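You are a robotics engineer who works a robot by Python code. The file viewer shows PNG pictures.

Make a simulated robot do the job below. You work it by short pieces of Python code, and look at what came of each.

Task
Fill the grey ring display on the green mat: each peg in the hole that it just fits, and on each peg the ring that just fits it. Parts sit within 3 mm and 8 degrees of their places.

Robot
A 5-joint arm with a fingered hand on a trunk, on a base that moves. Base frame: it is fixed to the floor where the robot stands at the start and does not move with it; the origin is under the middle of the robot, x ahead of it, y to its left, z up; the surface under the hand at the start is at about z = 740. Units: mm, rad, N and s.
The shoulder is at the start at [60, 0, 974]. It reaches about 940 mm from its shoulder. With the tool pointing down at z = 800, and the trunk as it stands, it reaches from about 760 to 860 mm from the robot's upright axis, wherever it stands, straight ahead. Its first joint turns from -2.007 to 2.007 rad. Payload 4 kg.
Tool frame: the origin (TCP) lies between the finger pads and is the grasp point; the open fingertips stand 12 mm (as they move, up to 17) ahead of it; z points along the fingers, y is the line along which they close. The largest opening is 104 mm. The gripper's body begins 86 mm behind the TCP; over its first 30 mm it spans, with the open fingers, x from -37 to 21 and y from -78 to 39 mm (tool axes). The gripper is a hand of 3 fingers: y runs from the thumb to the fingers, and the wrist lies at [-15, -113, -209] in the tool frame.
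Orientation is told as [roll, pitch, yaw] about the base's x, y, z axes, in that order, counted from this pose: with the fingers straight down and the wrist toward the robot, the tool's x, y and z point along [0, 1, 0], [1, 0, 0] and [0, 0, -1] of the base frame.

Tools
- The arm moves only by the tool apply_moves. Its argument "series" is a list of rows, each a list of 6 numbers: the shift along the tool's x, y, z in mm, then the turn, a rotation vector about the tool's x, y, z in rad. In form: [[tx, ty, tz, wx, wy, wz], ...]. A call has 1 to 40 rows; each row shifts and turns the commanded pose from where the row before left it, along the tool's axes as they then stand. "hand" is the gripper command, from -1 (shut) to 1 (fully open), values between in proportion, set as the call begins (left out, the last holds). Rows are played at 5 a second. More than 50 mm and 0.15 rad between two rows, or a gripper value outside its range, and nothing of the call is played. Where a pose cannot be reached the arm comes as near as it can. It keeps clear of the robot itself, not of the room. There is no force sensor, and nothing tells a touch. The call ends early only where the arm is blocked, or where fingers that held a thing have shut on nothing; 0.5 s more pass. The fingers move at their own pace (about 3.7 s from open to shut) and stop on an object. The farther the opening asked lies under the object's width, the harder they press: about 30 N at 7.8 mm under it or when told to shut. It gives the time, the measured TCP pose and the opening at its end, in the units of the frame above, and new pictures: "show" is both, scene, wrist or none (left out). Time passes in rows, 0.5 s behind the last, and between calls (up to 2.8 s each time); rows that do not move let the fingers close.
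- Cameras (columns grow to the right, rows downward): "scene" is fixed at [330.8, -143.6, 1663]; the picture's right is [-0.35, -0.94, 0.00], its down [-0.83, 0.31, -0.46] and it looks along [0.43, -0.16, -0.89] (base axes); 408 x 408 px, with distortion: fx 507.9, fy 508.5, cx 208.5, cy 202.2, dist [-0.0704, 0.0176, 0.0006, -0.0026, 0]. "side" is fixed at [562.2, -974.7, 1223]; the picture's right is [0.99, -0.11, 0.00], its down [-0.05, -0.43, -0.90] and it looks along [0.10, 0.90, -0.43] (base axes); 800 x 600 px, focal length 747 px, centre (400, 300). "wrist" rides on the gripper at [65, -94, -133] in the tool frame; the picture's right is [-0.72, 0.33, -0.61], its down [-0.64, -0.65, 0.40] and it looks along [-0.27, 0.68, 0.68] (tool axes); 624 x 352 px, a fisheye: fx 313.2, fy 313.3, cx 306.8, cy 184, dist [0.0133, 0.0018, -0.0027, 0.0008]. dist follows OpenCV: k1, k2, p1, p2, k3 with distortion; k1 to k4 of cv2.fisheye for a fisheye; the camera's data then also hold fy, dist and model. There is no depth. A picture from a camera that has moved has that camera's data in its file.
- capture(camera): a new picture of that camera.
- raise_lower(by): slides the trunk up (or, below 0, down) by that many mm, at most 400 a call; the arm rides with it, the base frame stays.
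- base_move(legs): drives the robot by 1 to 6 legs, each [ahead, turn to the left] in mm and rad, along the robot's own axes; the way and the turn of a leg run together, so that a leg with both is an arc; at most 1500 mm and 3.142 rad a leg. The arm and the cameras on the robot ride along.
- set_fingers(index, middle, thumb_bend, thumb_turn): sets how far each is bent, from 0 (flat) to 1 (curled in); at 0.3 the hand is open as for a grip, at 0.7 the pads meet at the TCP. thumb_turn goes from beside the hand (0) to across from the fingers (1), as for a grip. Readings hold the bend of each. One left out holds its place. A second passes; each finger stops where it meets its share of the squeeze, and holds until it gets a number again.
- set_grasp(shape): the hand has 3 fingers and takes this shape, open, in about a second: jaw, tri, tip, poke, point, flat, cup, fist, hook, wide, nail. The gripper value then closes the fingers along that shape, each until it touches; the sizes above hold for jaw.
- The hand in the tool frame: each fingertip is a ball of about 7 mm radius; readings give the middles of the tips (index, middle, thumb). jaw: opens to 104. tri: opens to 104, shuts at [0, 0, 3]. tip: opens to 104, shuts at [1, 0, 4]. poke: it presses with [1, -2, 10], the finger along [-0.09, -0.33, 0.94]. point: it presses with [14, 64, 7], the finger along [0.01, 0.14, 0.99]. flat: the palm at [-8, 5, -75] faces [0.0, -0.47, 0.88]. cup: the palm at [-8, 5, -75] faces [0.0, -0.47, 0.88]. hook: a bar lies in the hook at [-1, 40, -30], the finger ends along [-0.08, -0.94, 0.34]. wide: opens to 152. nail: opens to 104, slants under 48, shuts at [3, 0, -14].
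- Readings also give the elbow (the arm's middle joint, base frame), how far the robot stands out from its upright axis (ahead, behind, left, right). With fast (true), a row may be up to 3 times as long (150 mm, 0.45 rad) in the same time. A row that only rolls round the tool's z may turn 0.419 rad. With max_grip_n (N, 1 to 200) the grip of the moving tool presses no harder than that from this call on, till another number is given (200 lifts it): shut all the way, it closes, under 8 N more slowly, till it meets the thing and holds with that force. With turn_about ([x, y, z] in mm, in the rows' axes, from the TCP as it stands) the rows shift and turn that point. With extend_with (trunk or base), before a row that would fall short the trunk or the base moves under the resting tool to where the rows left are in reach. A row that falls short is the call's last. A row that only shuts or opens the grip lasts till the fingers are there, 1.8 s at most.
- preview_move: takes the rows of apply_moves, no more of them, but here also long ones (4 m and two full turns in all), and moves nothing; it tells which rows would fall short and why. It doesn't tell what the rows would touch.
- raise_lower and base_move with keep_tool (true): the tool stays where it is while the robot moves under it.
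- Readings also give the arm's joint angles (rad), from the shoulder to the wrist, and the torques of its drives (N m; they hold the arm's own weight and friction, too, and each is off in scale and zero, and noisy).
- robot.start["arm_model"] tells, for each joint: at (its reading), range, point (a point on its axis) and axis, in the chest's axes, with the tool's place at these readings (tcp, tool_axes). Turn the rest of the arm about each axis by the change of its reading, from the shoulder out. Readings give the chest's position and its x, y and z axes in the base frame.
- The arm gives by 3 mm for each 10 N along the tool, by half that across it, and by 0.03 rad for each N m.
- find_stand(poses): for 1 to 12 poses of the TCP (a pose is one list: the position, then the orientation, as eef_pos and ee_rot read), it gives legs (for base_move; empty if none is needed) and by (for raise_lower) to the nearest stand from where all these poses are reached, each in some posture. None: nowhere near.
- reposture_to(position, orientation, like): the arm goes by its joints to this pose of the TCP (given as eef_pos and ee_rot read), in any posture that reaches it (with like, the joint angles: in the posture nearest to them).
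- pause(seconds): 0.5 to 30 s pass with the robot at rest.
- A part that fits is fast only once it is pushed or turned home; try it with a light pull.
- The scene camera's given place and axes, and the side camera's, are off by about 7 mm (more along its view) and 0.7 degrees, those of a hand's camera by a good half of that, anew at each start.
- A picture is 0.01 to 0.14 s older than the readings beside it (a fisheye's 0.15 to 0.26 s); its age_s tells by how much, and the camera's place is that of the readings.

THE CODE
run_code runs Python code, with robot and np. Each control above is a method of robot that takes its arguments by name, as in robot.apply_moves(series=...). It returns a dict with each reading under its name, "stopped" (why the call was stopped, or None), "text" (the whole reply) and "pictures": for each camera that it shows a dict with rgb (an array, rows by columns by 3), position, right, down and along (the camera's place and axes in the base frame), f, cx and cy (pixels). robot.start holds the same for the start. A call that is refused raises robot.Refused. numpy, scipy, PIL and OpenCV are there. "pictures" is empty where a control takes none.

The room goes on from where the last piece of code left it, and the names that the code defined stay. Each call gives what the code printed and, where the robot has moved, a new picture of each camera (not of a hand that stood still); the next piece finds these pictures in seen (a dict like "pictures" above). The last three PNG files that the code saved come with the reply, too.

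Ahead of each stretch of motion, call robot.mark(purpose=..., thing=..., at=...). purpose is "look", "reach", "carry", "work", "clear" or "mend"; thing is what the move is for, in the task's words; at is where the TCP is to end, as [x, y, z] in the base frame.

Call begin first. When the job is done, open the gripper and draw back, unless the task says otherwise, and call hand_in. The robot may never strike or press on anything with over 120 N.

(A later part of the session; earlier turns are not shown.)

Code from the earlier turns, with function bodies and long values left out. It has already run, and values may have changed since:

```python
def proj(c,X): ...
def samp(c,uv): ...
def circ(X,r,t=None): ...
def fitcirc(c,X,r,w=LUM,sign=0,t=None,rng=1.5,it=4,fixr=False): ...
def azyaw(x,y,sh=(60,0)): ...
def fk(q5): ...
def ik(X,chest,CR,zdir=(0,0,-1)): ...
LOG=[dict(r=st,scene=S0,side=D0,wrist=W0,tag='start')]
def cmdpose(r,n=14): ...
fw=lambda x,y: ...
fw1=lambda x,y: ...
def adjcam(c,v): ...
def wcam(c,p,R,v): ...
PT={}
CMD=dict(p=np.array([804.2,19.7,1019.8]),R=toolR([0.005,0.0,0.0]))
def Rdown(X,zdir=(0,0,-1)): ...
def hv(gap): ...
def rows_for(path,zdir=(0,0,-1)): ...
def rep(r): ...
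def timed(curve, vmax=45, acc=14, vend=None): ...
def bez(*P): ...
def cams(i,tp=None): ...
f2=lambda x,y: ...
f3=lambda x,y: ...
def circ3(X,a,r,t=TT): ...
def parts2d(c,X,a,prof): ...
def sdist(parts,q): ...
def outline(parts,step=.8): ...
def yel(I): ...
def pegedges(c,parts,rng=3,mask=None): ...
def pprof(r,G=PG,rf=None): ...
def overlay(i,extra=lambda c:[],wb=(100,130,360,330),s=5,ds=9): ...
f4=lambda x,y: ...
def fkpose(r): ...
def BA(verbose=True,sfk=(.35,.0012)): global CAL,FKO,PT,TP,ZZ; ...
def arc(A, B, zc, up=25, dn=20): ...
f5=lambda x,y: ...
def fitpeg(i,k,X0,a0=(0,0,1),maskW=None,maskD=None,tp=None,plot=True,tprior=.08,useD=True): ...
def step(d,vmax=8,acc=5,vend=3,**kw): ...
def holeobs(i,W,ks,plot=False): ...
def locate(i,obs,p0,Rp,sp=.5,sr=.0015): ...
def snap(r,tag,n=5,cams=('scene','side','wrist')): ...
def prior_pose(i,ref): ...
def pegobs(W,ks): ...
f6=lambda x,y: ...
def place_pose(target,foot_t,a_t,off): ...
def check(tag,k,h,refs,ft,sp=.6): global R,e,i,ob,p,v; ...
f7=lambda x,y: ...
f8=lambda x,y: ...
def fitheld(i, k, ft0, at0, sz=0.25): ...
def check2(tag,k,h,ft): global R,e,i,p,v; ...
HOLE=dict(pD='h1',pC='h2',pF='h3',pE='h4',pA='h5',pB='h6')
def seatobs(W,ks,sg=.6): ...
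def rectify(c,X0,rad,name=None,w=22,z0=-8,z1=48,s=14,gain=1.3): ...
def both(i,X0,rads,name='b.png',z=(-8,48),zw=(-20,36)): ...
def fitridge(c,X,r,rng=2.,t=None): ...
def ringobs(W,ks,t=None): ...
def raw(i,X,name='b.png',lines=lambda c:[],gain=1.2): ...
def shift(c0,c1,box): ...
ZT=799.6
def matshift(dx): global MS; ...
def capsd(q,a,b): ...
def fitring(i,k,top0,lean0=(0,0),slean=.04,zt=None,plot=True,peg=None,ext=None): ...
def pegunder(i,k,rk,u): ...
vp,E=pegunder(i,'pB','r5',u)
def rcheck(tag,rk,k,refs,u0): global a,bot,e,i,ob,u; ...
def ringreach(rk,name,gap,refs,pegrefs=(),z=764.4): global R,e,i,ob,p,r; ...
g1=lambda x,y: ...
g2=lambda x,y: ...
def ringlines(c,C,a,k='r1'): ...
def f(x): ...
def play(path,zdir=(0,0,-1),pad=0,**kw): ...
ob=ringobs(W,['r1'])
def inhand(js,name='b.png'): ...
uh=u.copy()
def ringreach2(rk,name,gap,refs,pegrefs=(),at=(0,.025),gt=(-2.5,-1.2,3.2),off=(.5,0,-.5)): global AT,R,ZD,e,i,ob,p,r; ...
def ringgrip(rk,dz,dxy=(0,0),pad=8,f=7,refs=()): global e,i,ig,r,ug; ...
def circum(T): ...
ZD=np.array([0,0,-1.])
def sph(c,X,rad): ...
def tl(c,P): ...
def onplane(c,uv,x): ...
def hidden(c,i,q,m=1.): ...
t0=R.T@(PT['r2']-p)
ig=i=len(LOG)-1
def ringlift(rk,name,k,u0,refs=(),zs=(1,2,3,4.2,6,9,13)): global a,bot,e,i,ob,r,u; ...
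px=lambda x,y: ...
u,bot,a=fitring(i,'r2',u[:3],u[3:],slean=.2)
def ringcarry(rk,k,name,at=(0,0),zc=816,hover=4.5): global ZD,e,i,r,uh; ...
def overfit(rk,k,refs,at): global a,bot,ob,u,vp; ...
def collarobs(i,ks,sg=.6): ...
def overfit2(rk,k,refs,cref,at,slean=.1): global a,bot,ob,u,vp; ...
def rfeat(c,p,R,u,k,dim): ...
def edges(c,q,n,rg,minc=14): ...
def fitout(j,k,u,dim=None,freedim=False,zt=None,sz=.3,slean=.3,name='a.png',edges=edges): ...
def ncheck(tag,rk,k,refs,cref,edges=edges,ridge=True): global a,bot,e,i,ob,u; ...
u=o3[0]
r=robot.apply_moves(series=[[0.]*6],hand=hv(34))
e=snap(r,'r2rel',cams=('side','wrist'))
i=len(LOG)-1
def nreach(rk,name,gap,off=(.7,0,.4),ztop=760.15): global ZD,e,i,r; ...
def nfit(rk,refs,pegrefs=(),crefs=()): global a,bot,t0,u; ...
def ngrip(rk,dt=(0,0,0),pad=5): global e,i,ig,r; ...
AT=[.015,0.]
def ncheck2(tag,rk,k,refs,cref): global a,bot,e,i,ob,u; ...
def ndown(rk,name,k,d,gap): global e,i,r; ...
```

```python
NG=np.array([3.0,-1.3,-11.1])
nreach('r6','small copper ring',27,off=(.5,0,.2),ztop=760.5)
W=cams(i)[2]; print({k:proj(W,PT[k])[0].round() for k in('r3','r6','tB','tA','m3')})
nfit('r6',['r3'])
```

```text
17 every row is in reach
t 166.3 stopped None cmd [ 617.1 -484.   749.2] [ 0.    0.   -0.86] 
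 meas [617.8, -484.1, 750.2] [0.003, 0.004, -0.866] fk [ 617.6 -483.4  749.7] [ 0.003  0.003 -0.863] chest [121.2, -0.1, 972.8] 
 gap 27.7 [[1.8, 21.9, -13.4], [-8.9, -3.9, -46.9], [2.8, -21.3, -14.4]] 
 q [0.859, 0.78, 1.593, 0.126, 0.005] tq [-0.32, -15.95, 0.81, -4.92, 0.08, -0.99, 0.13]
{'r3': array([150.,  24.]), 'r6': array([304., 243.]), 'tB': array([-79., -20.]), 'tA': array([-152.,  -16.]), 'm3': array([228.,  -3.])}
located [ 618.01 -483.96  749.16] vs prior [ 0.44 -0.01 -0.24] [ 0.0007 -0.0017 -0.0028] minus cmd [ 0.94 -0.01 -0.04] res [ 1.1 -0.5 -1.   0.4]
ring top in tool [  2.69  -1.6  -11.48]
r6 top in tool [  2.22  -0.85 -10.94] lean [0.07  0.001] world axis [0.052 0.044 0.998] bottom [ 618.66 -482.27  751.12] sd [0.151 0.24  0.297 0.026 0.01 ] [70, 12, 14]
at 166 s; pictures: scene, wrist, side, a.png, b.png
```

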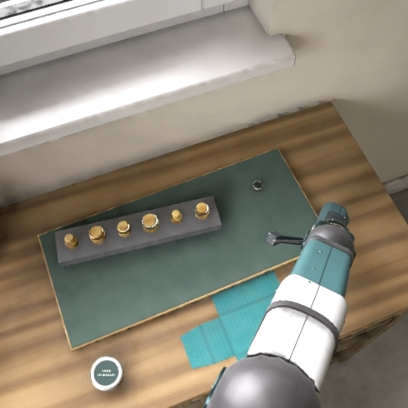

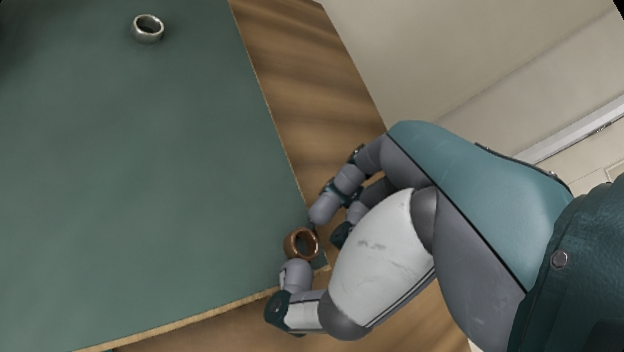

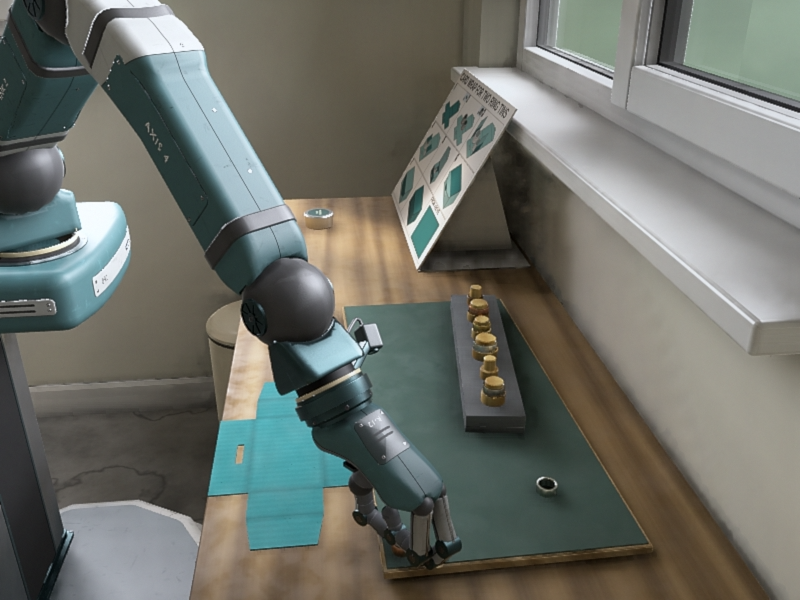

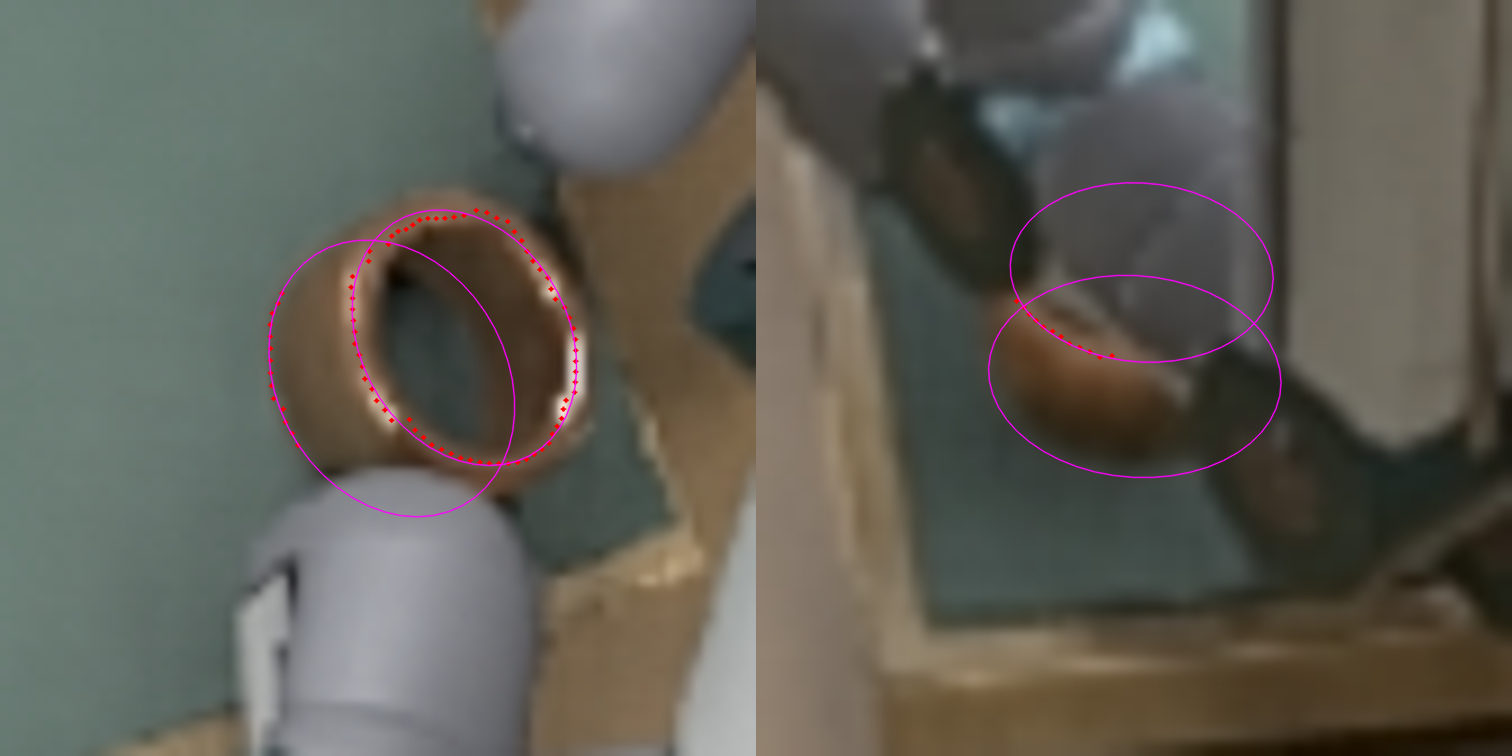

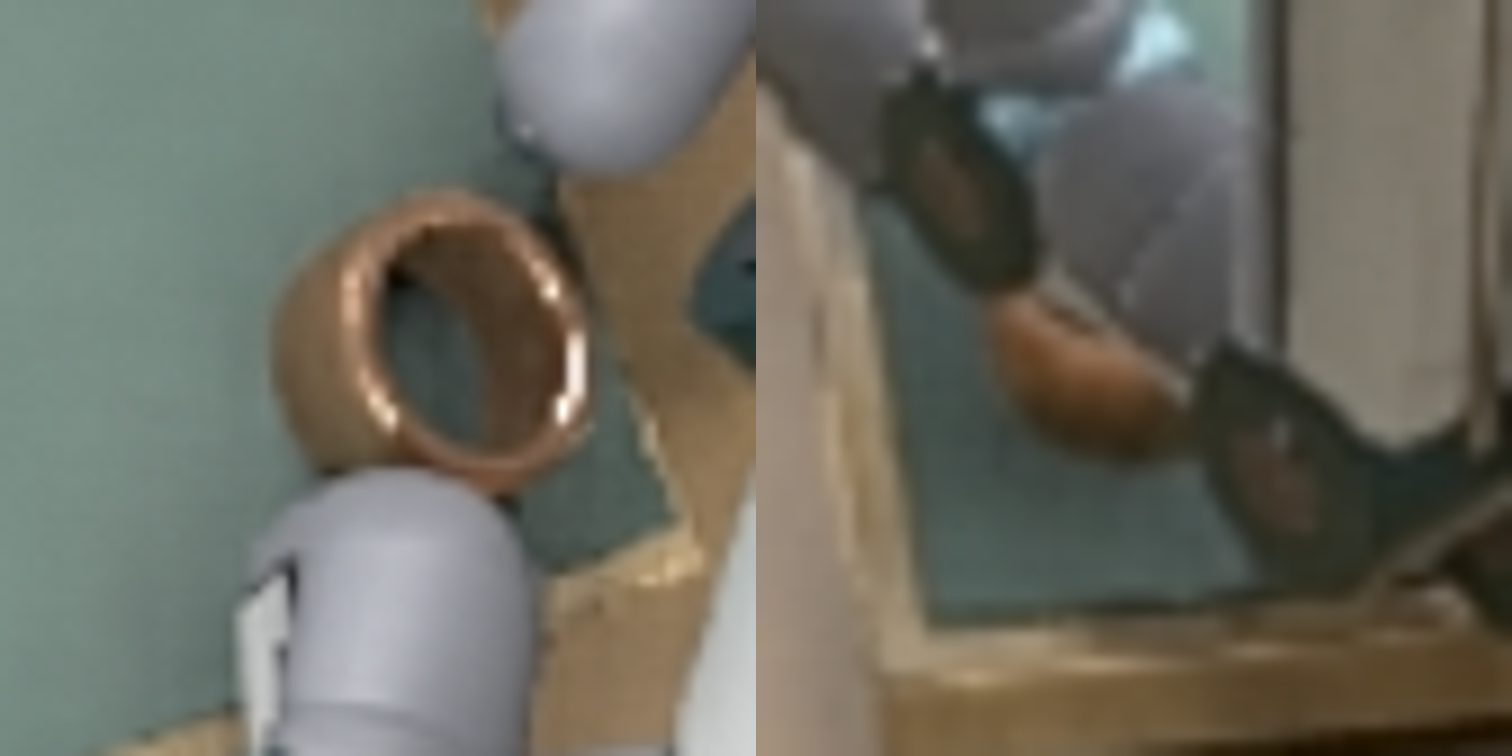

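```python
o=fitout(i,'r6',np.r_[t0,0,0],slean=.003,sz=.1,zt=-11.3); ia=i
dx=float(np.clip(o[0][0]-3.0,-.6,.6)); print(dx)
w=ngrip('r6',(dx*.7,0,0),pad=6)
if 7.5<w<11.5:
    ringlift('r6','small copper ring','pA',[3,-1.4,-9.8],[])
    o=fitout(i,'r6',[3,-1.4,-9.8,0,0]); inhand([ia,ig,i])
else: raw(i,bot,gain=1.4)
```

```text
81 r6 u [ 2.0870e+00 -7.4200e-01 -1.1325e+01  2.0000e-03 -1.0000e-03] dim [ 0.75 -1.24 -0.04  8.53  0.81  8.16] axis [-0.001  0.001  1.   ] bottom [ 619.11 -482.06  751.49] [100, 27, 27] rms 0.83
-0.6
t 168.7 stopped None cmd [ 616.8 -484.2  749.2] [ 0.     0.    -0.861] 
 meas [617.8, -484.2, 751.7] [0.003, 0.004, -0.866] fk [ 617.4 -483.3  750.9] [ 0.002  0.002 -0.861] chest [121.0, 0.1, 972.8] 
 gap 13.5 [[2.8, 12.7, -13.8], [-7.9, -2.0, -56.4], [2.9, -15.2, -15.3]] 
 q [0.859, 0.777, 1.595, 0.126, 0.003] tq [-0.56, -14.79, 0.78, -4.52, 0.08, -0.84, 0.08]
tips minus OD 9.7
t 170.6 stopped None cmd [ 616.8 -484.2  762.2] [ 0.     0.    -0.861] 
 meas [617.1, -484.0, 764.4] [0.003, 0.004, -0.866] fk [ 617.2 -482.9  763.7] [ 0.003  0.003 -0.863] chest [121.2, -0.1, 972.8] 
 gap 13.6 [[2.8, 12.7, -13.8], [-7.9, -2.0, -56.4], [3.1, -16.0, -14.6]] 
 q [0.859, 0.752, 1.597, 0.15, 0.005] tq [-0.45, -16.0, 1.05, -5.47, 0.1, -0.94, 0.07]
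r6 top in tool [ 3.37 -1.58 -9.79] lean [0.124 0.012] world axis [0.1   0.071 0.993] bottom [ 618.32 -481.49  763.03] sd [0.149 0.317 0.32  0.033 0.039] [46, 21, 12]
r6 top in tool [ 3.37 -1.58 -9.79] lean [0.126 0.012] world axis [0.101 0.072 0.992] bottom [ 618.3  -481.5   763.03] sd [0.148 0.316 0.319 0.032 0.038] [46, 21, 12]
83 r6 u [ 3.209 -0.98  -9.695  0.054 -0.031] dim [ 0.75 -1.24 -0.04  8.53  0.81  8.16] axis [0.019 0.057 0.998] bottom [ 619.3  -481.93  762.88] [76, 12, 19] rms 0.95
at 171 s; pictures: scene, wrist, side, a.png, b.png
```

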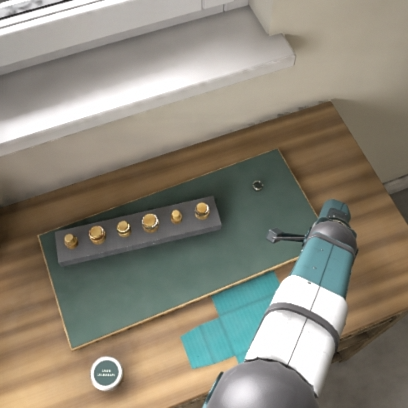

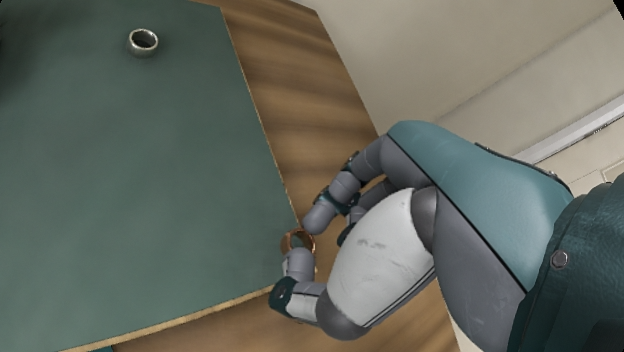

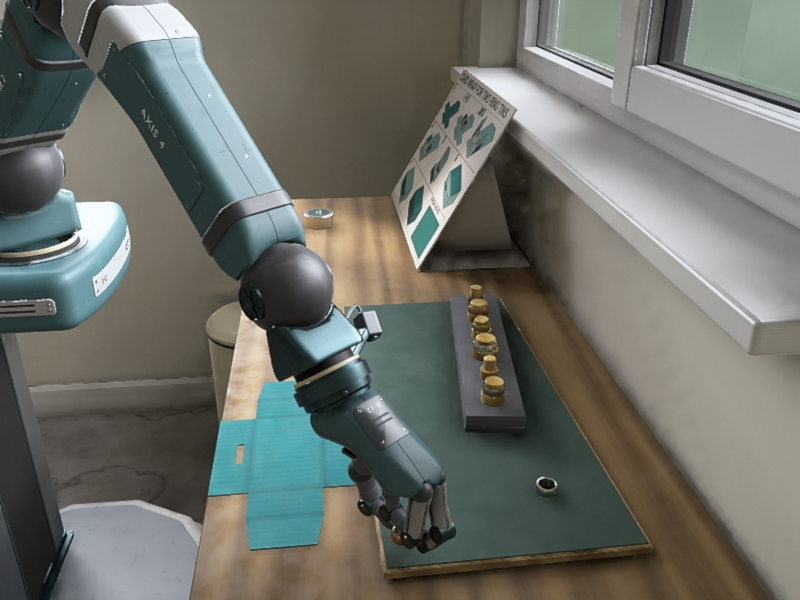

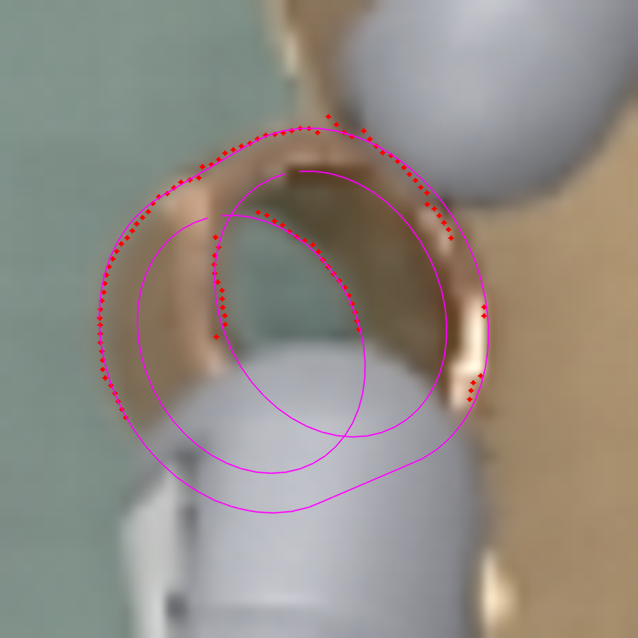

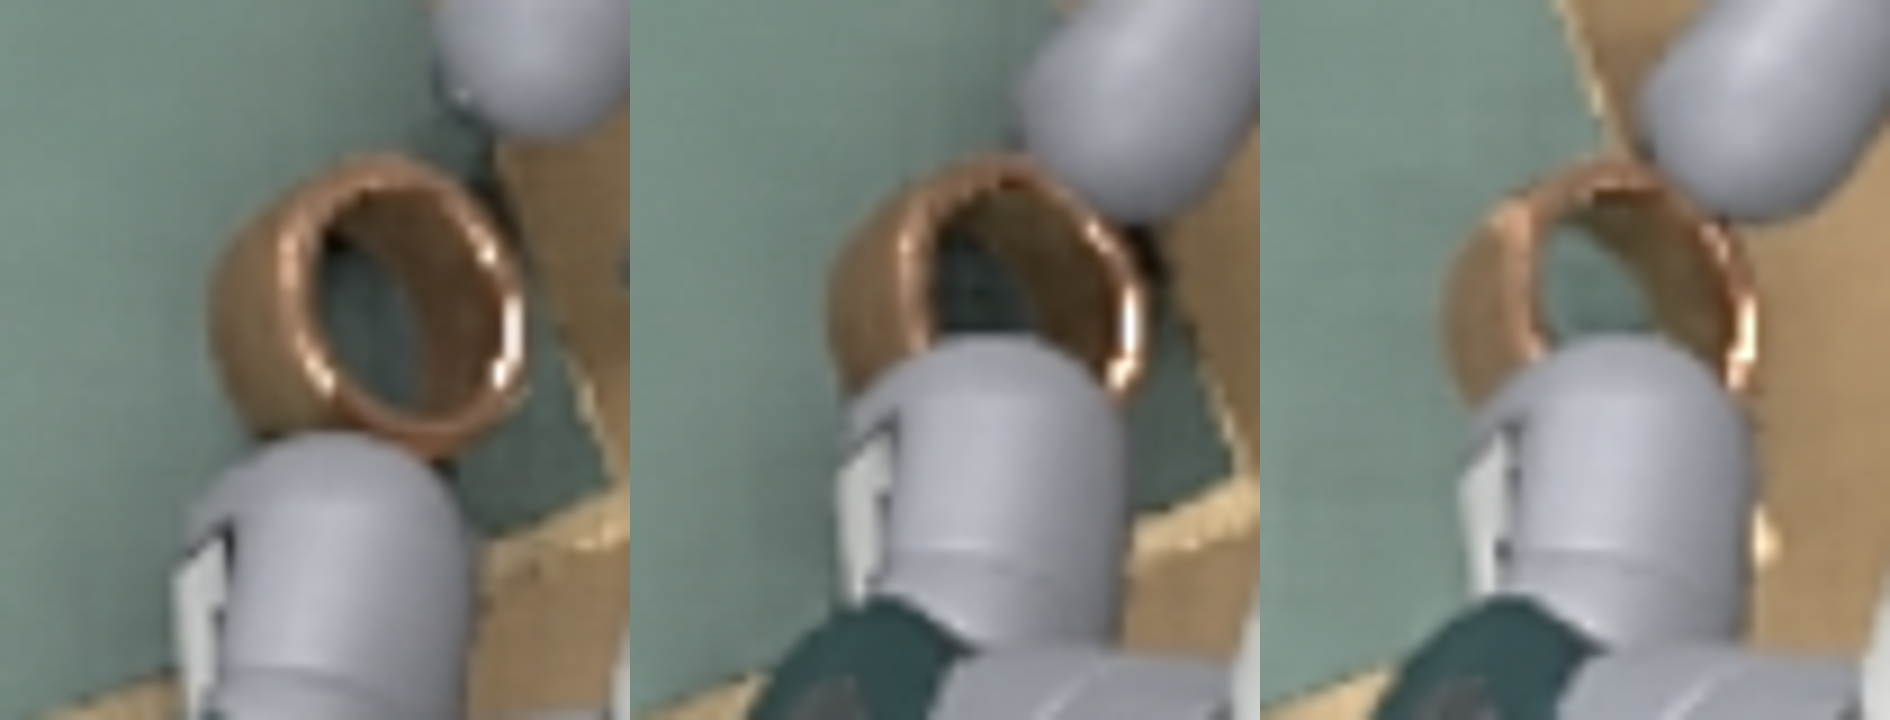

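```python
il=i; u=o[0].copy(); OFFH=np.array([-.6,-.2,1.1]); AT=[.035,-.005]
ringcarry('r6','pA','small copper ring',AT,hover=4.)
overfit2('r6','pA',[],['pC','pF','pE'],AT,.1); ur=u.copy()
o=fitout(i,'r6',uh,name='c.png'); print('outline: peg-ring',(np.r_[vp[:2],ZT]-o[1]).round(2))
```

```text
17 every row is in reach
t 174.8 stopped None cmd [ 748.5 -242.6  801.7] [ 0.035  0.007 -0.478] 
 meas [748.1, -241.8, 803.4] [0.035, 0.012, -0.477] fk [ 748.6 -240.4  803. ] [ 0.035  0.011 -0.475] chest [121.2, 0.0, 972.8] 
 gap 13.5 [[2.8, 12.7, -13.8], [-7.9, -2.0, -56.4], [3.1, -16.0, -14.6]] 
 q [0.428, 0.602, 1.735, 0.169, 0.059] tq [-0.09, -14.5, 1.06, -5.09, 0.08, -1.08, 0.1]
{'m3': (0.63, -0.11), 'm4': (0.64, 0.25)}
pA at [ 747.74 -241.25  760.5 ] minus hole [-0.57 -1.48] 82
located [ 748.55 -241.68  802.66] vs prior [ 0.68  1.07 -0.13] [ 0.0009 -0.0001  0.    ] minus cmd [0.08 0.87 0.97] res [-0.6 -0.1  0.6 -0.   0.4 -0.1 -0.8  0. ]
pA at [ 748.38 -240.1   760.5 ] minus hole [ 0.07 -0.32] 81
located [ 748.55 -241.7   802.64] vs prior [ 0.68  1.05 -0.16] [ 0.001  -0.0001 -0.    ] minus cmd [0.08 0.85 0.94] res [-0.6 -0.1  0.6 -0.   0.3 -0.1 -0.8  0. ]
r6 top in tool [  3.62  -1.8  -10.06] lean [0.085 0.02 ] world axis [0.046 0.031 0.998] bottom [ 748.1  -238.3   803.85] sd [0.197 0.265 0.251 0.035 0.034] [39, 50, 12]
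pA at [ 748.38 -240.1   760.5 ] minus hole [ 0.07 -0.32] 80
r6 top in tool [ 3.66 -1.64 -9.87] lean [0.082 0.021] world axis [0.046 0.028 0.999] bottom [ 748.27 -238.3   803.66] sd [0.184 0.24  0.21  0.035 0.033] [36, 50, 11]
peg-ring (held depth) [ 0.11 -1.8  -4.06]
r6 top in tool [  3.61  -1.8  -10.07] lean [0.084 0.02 ] world axis [0.047 0.03  0.998] bottom [ 748.1  -238.29  803.85] sd [0.197 0.267 0.252 0.035 0.034] [39, 50, 12]
peg-ring [ 0.28 -1.81 -4.25]
84 r6 u [ 3.508 -1.203 -9.71   0.101 -0.032] dim [ 0.75 -1.24 -0.04  8.53  0.81  8.16] axis [0.008 0.07  0.998] bottom [ 748.93 -239.    803.5 ] [74, 12, 20] rms 1.25
outline: peg-ring [-0.55 -1.1  -3.9 ]
at 175 s; pictures: scene, wrist, side, a.png, b.png, c.png
```

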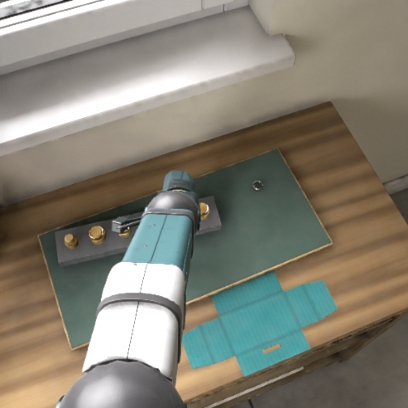

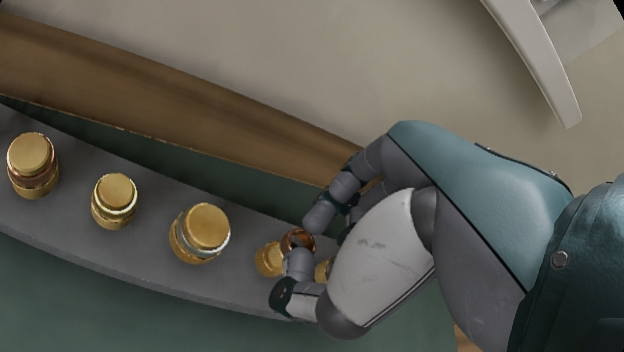

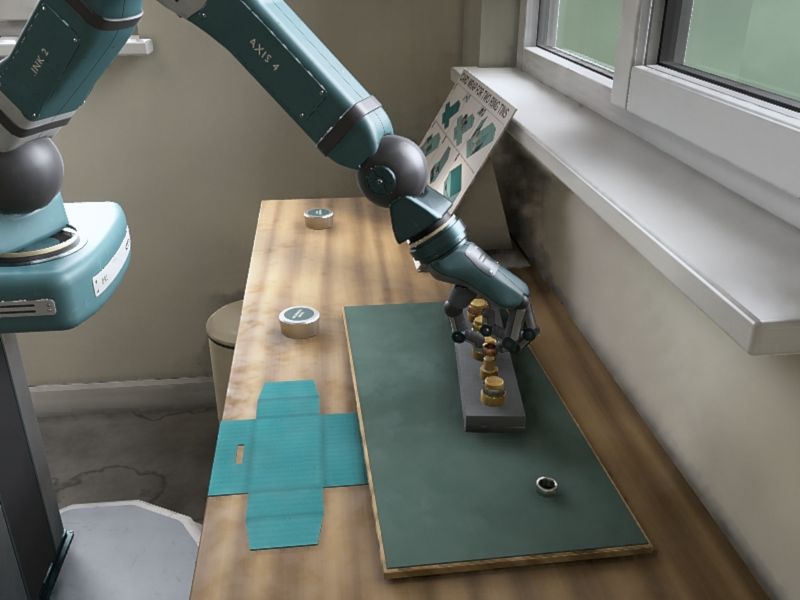

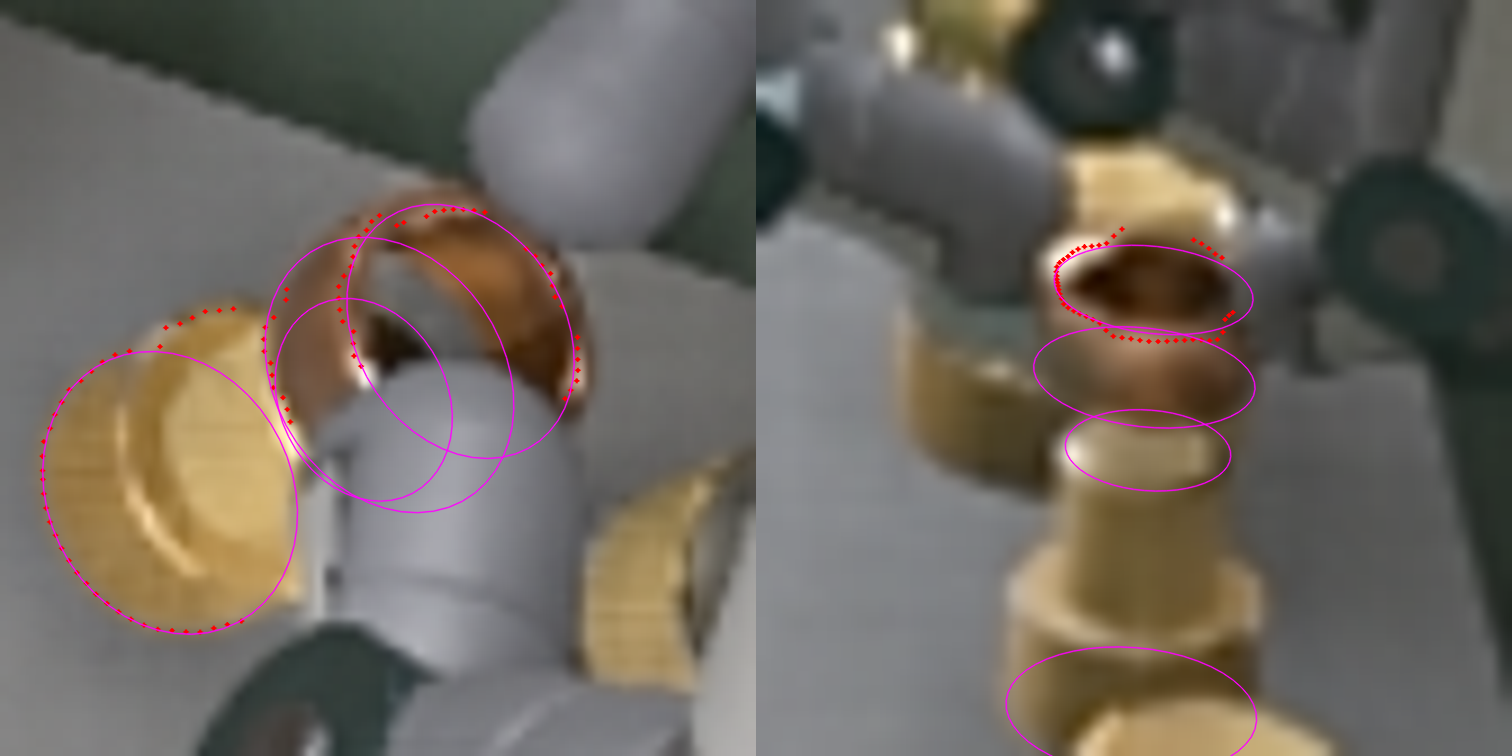

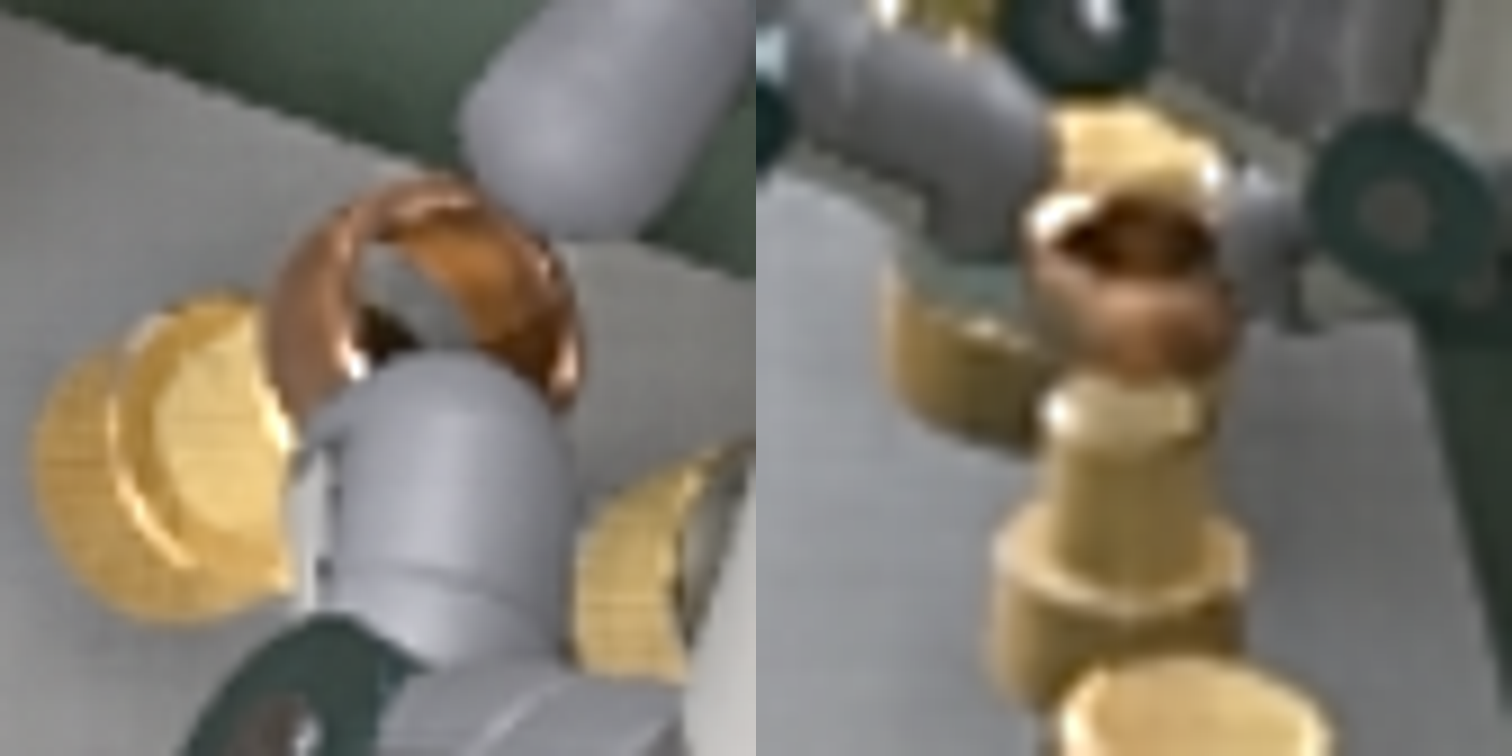

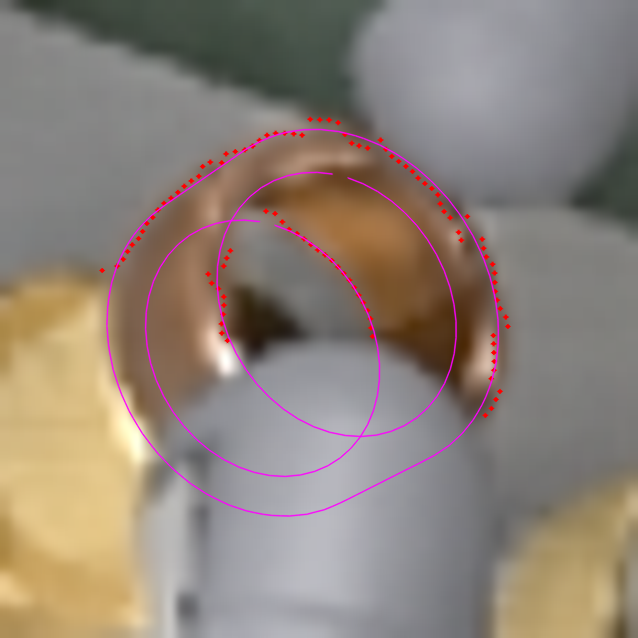

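```python
u=o[0].copy()
step([-.25,-.75,-4.1],vmax=2,acc=2,vend=1.5,zdir=ZD,pad=1)
ncheck('onA','r6','pA',[],['pC','pF','pE'])
```

```text
t 175.7 stopped None cmd [ 748.2 -243.3  797.6] [ 0.035  0.007 -0.479] 
 meas [747.5, -242.8, 799.4] [0.035, 0.012, -0.477] fk [ 748.7 -241.1  799.6] [ 0.035  0.01  -0.476] chest [121.2, 0.0, 972.8] 
 gap 12.9 [[2.8, 12.7, -13.8], [-7.9, -2.0, -56.4], [1.6, -16.1, -15.1]] 
 q [0.429, 0.609, 1.735, 0.161, 0.059] tq [0.0, -14.07, 1.08, -5.36, 0.09, -1.09, 0.07]
pA at [ 748.17 -239.29  760.5 ] minus hole [-0.14  0.49] 87
located [ 748.34 -242.89  798.84] vs prior [ 0.04 -0.44  0.3 ] [ 0.0004 -0.      0.0002] minus cmd [0.11 0.41 1.24] res [-0.6 -0.   0.6 -0.   0.5  0.  -0.4 -0. ]
pA at [ 748.3  -239.87  760.5 ] minus hole [-0.01 -0.1 ] 86
located [ 748.35 -242.9   798.92] vs prior [ 0.04 -0.45  0.39] [ 0.0004 -0.0001  0.0002] minus cmd [0.12 0.4  1.32] res [-0.7 -0.   0.6 -0.1  0.6 -0.  -0.4  0. ]
pA at [ 748.33 -239.92  760.5 ] minus hole [ 0.02 -0.14] 87
85 r6 u [ 2.988 -2.135 -9.67   0.037 -0.084] dim [ 0.75 -1.24 -0.04  8.53  0.81  8.16] axis [-0.067  0.036  0.997] bottom [ 748.33 -239.93  799.73] [63, 15, 19] rms 1.22
peg-ring [-0.    0.01 -0.13]
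at 176 s; pictures: scene, wrist, side, a.png, b.png
```

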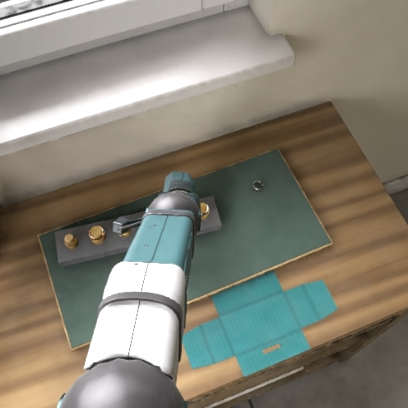

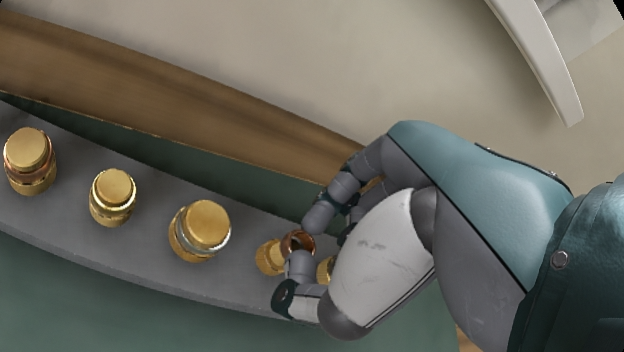

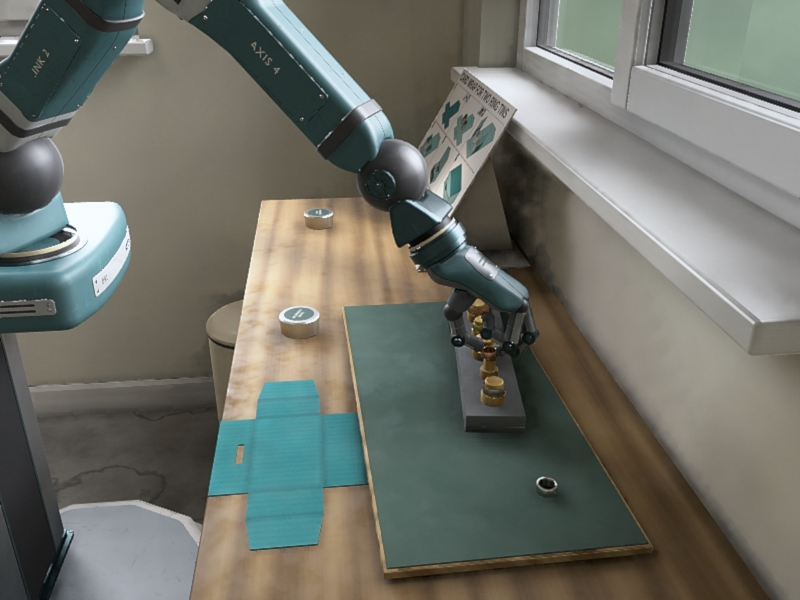

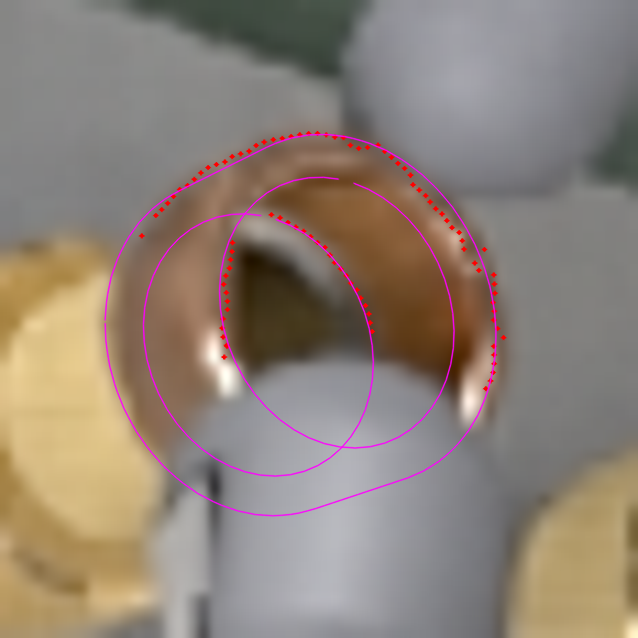

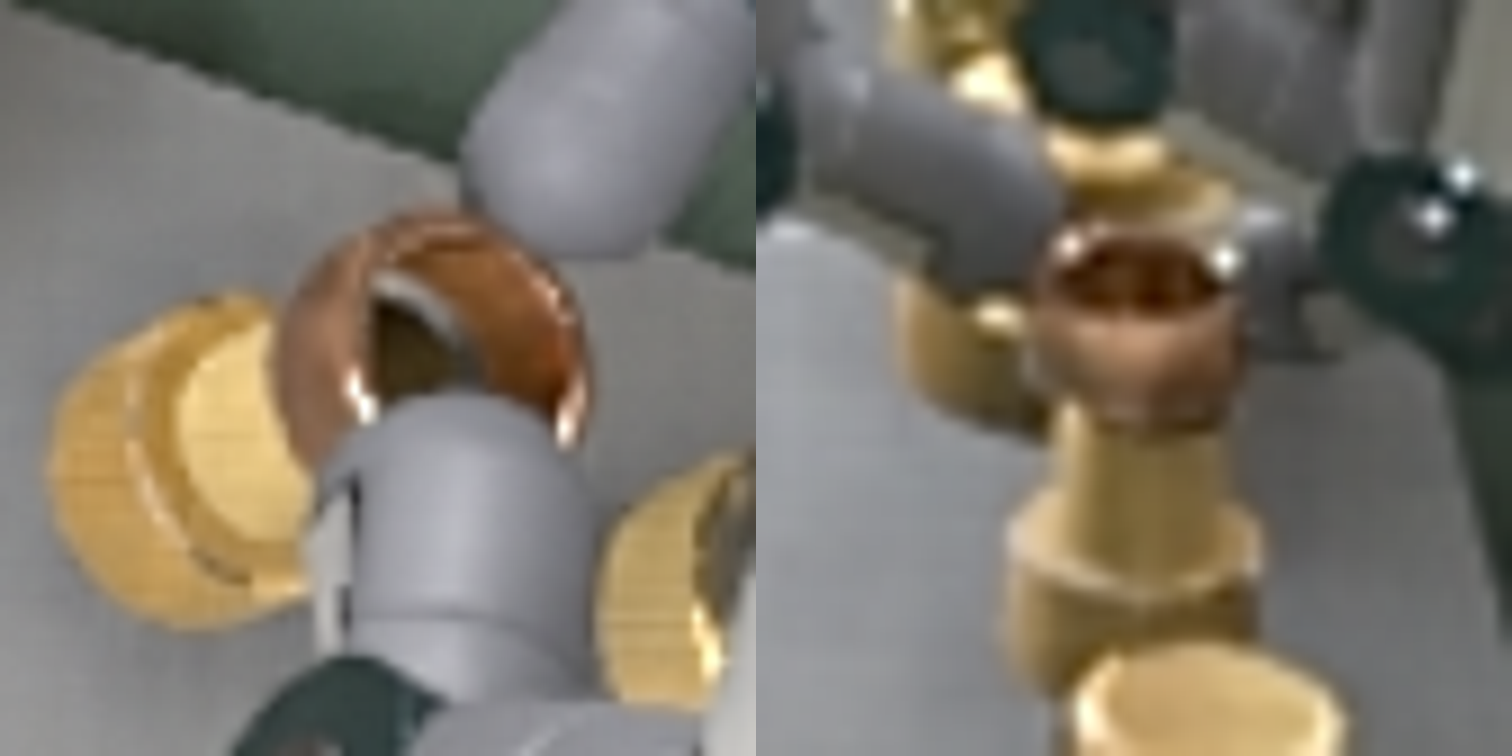

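```python
A=CMD['p'].copy(); d=np.array([.1,-.06,0])
r=play([A+d+[0,0,-.8],A+d+[0,0,-2.],A+d+[0,0,-3.5]],ZD,pad=1)
ncheck('onA2','r6','pA',[],['pC','pF','pE'])
```

```text
t 176.6 stopped None cmd [ 748.3 -243.4  794.1] [ 0.035  0.007 -0.479] 
 meas [747.2, -242.9, 796.5] [0.035, 0.012, -0.477] fk [ 749.  -241.2  796.1] [ 0.035  0.01  -0.476] chest [121.2, 0.0, 972.8] 
 gap 12.4 [[2.8, 11.3, -13.5], [-7.9, -2.0, -56.4], [3.2, -16.8, -14.7]] 
 q [0.429, 0.616, 1.735, 0.154, 0.059] tq [-0.05, -13.95, 0.7, -5.07, 0.1, -1.15, 0.11]
pA at [ 747.83 -239.47  760.5 ] minus hole [-0.48  0.31] 78
located [ 748.7  -243.1   795.84] vs prior [ 0.25 -0.14  0.42] [ 0.0004 -0.      0.0003] minus cmd [0.37 0.26 1.74] res [-0.7 -0.   0.6 -0.   0.4  0.1 -0.3 -0.2]
pA at [ 748.22 -239.82  760.5 ] minus hole [-0.09 -0.04] 78
located [ 748.7  -243.11  795.95] vs prior [ 0.26 -0.15  0.53] [ 0.0005 -0.0001  0.0002] minus cmd [0.38 0.25 1.86] res [-0.8 -0.1  0.6 -0.1  0.5  0.1 -0.3 -0.2]
pA at [ 748.26 -239.89  760.5 ] minus hole [-0.05 -0.11] 77
86 r6 u [ 3.253 -2.294 -9.657  0.07  -0.098] dim [ 0.75 -1.24 -0.04  8.53  0.81  8.16] axis [-0.065  0.071  0.995] bottom [ 748.65 -240.15  796.78] [61, 12, 9] rms 1.33
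peg-ring [-0.39  0.26  2.82]
at 177 s; pictures: scene, wrist, side, a.png, b.png
```

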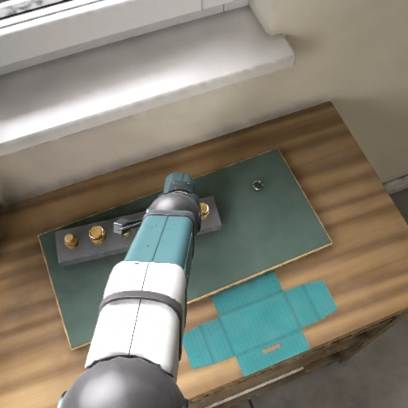

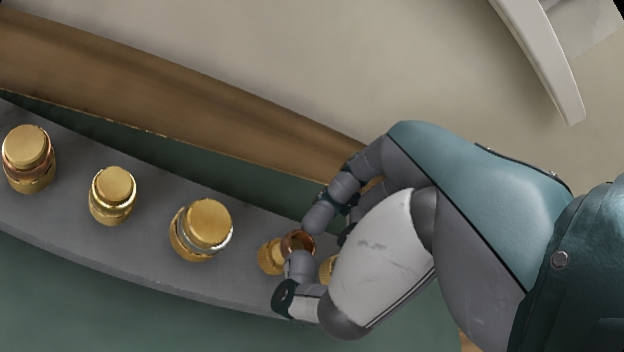

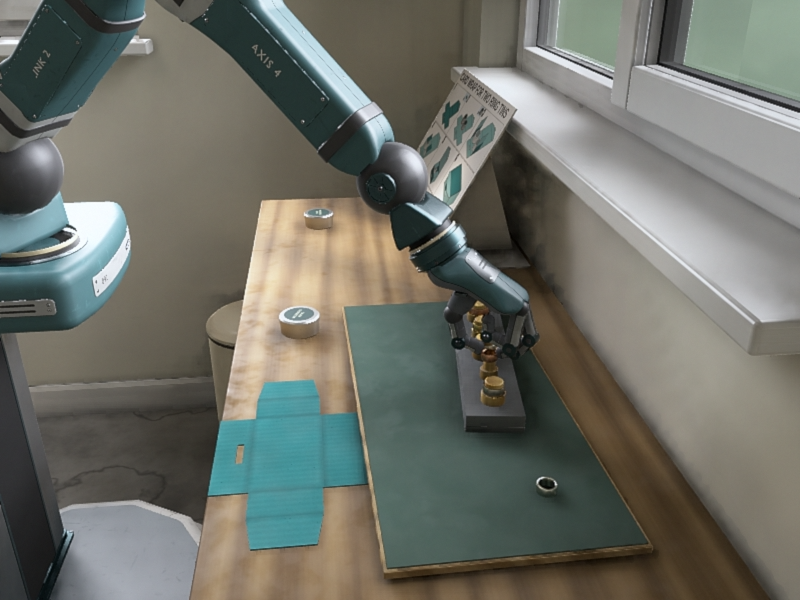

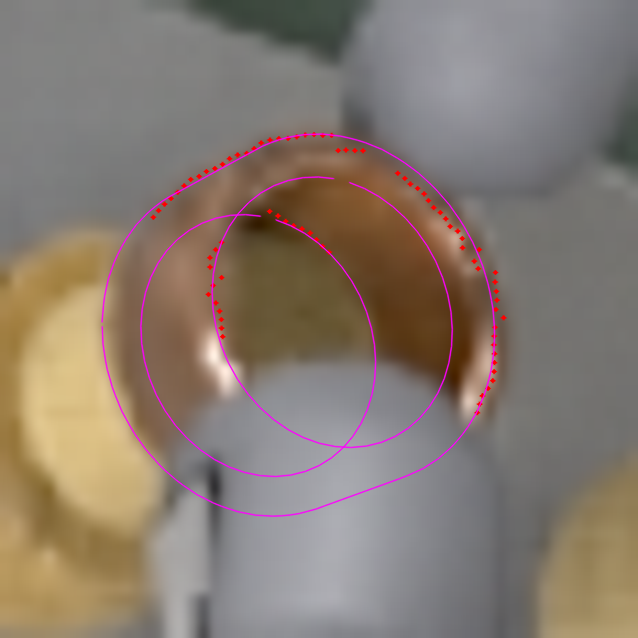

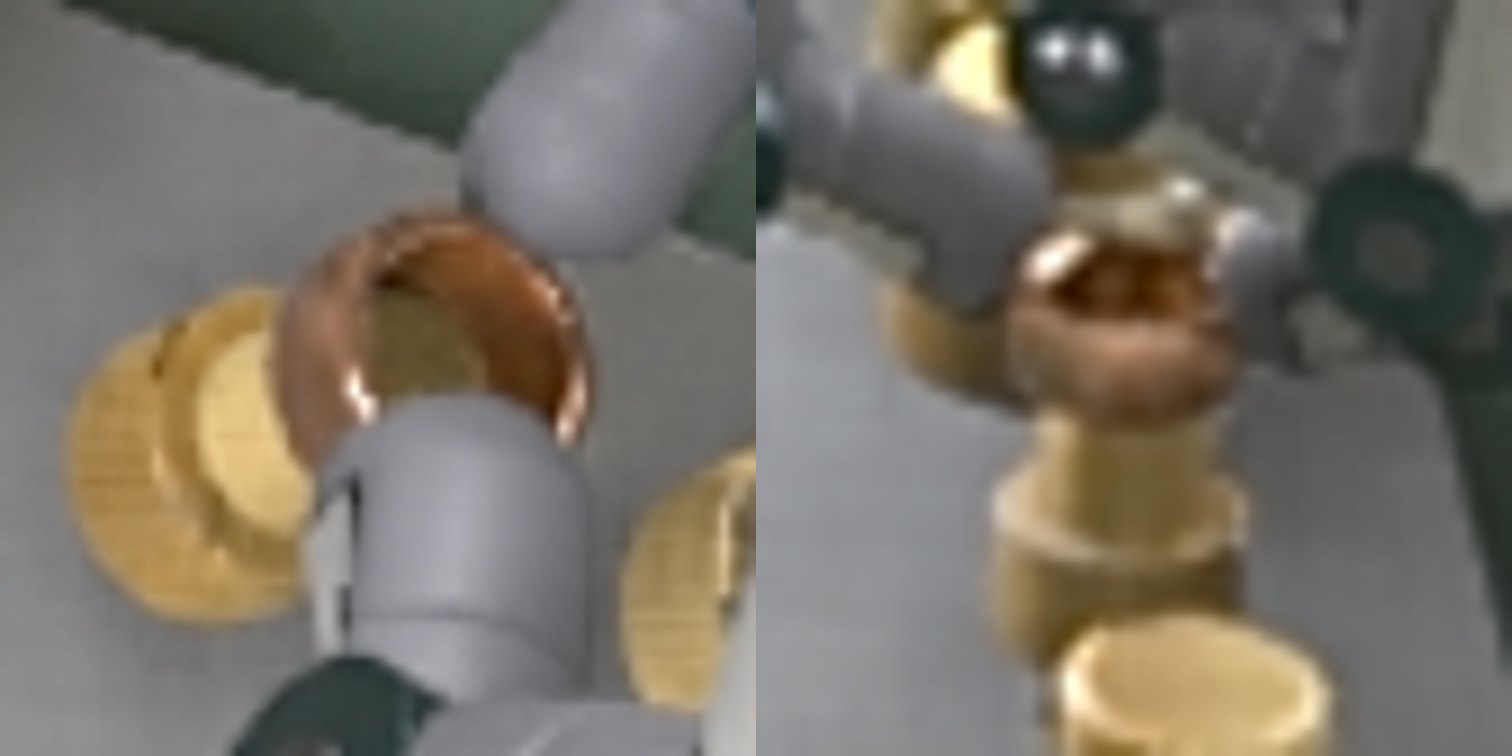

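```python
ndown('r6','small copper ring','pA',[0,0,-8.7],28)
```

```text
t 177.7 stopped None cmd [ 748.3 -243.4  785.4] [ 0.035  0.007 -0.479] 
 meas [748.7, -242.5, 785.9] [0.035, 0.014, -0.477] fk [ 748.2 -240.9  786.5] [ 0.035  0.011 -0.476] chest [121.3, -0.1, 972.8] 
 gap 12.3 [[2.8, 11.3, -13.5], [-7.9, -2.0, -56.4], [3.2, -15.8, -14.3]] 
 q [0.429, 0.632, 1.74, 0.134, 0.059] tq [-0.38, -14.18, 0.81, -5.16, 0.05, -1.15, 0.1]
t 178.8 stopped None cmd [ 748.3 -243.4  785.4] [ 0.035  0.007 -0.479] 
 meas [748.7, -242.5, 786.2] [0.035, 0.012, -0.477] fk [ 748.2 -240.9  786.5] [ 0.035  0.011 -0.476] chest [121.2, 0.0, 972.8] 
 gap 28.0 [[2.0, 21.1, -12.5], [-8.5, -4.5, -48.4], [2.7, -21.5, -14.5]] 
 q [0.429, 0.632, 1.74, 0.134, 0.059] tq [-0.12, -14.42, 0.75, -5.07, 0.07, -1.08, 0.08]
at 179 s; pictures: scene, wrist, side, b.png
```

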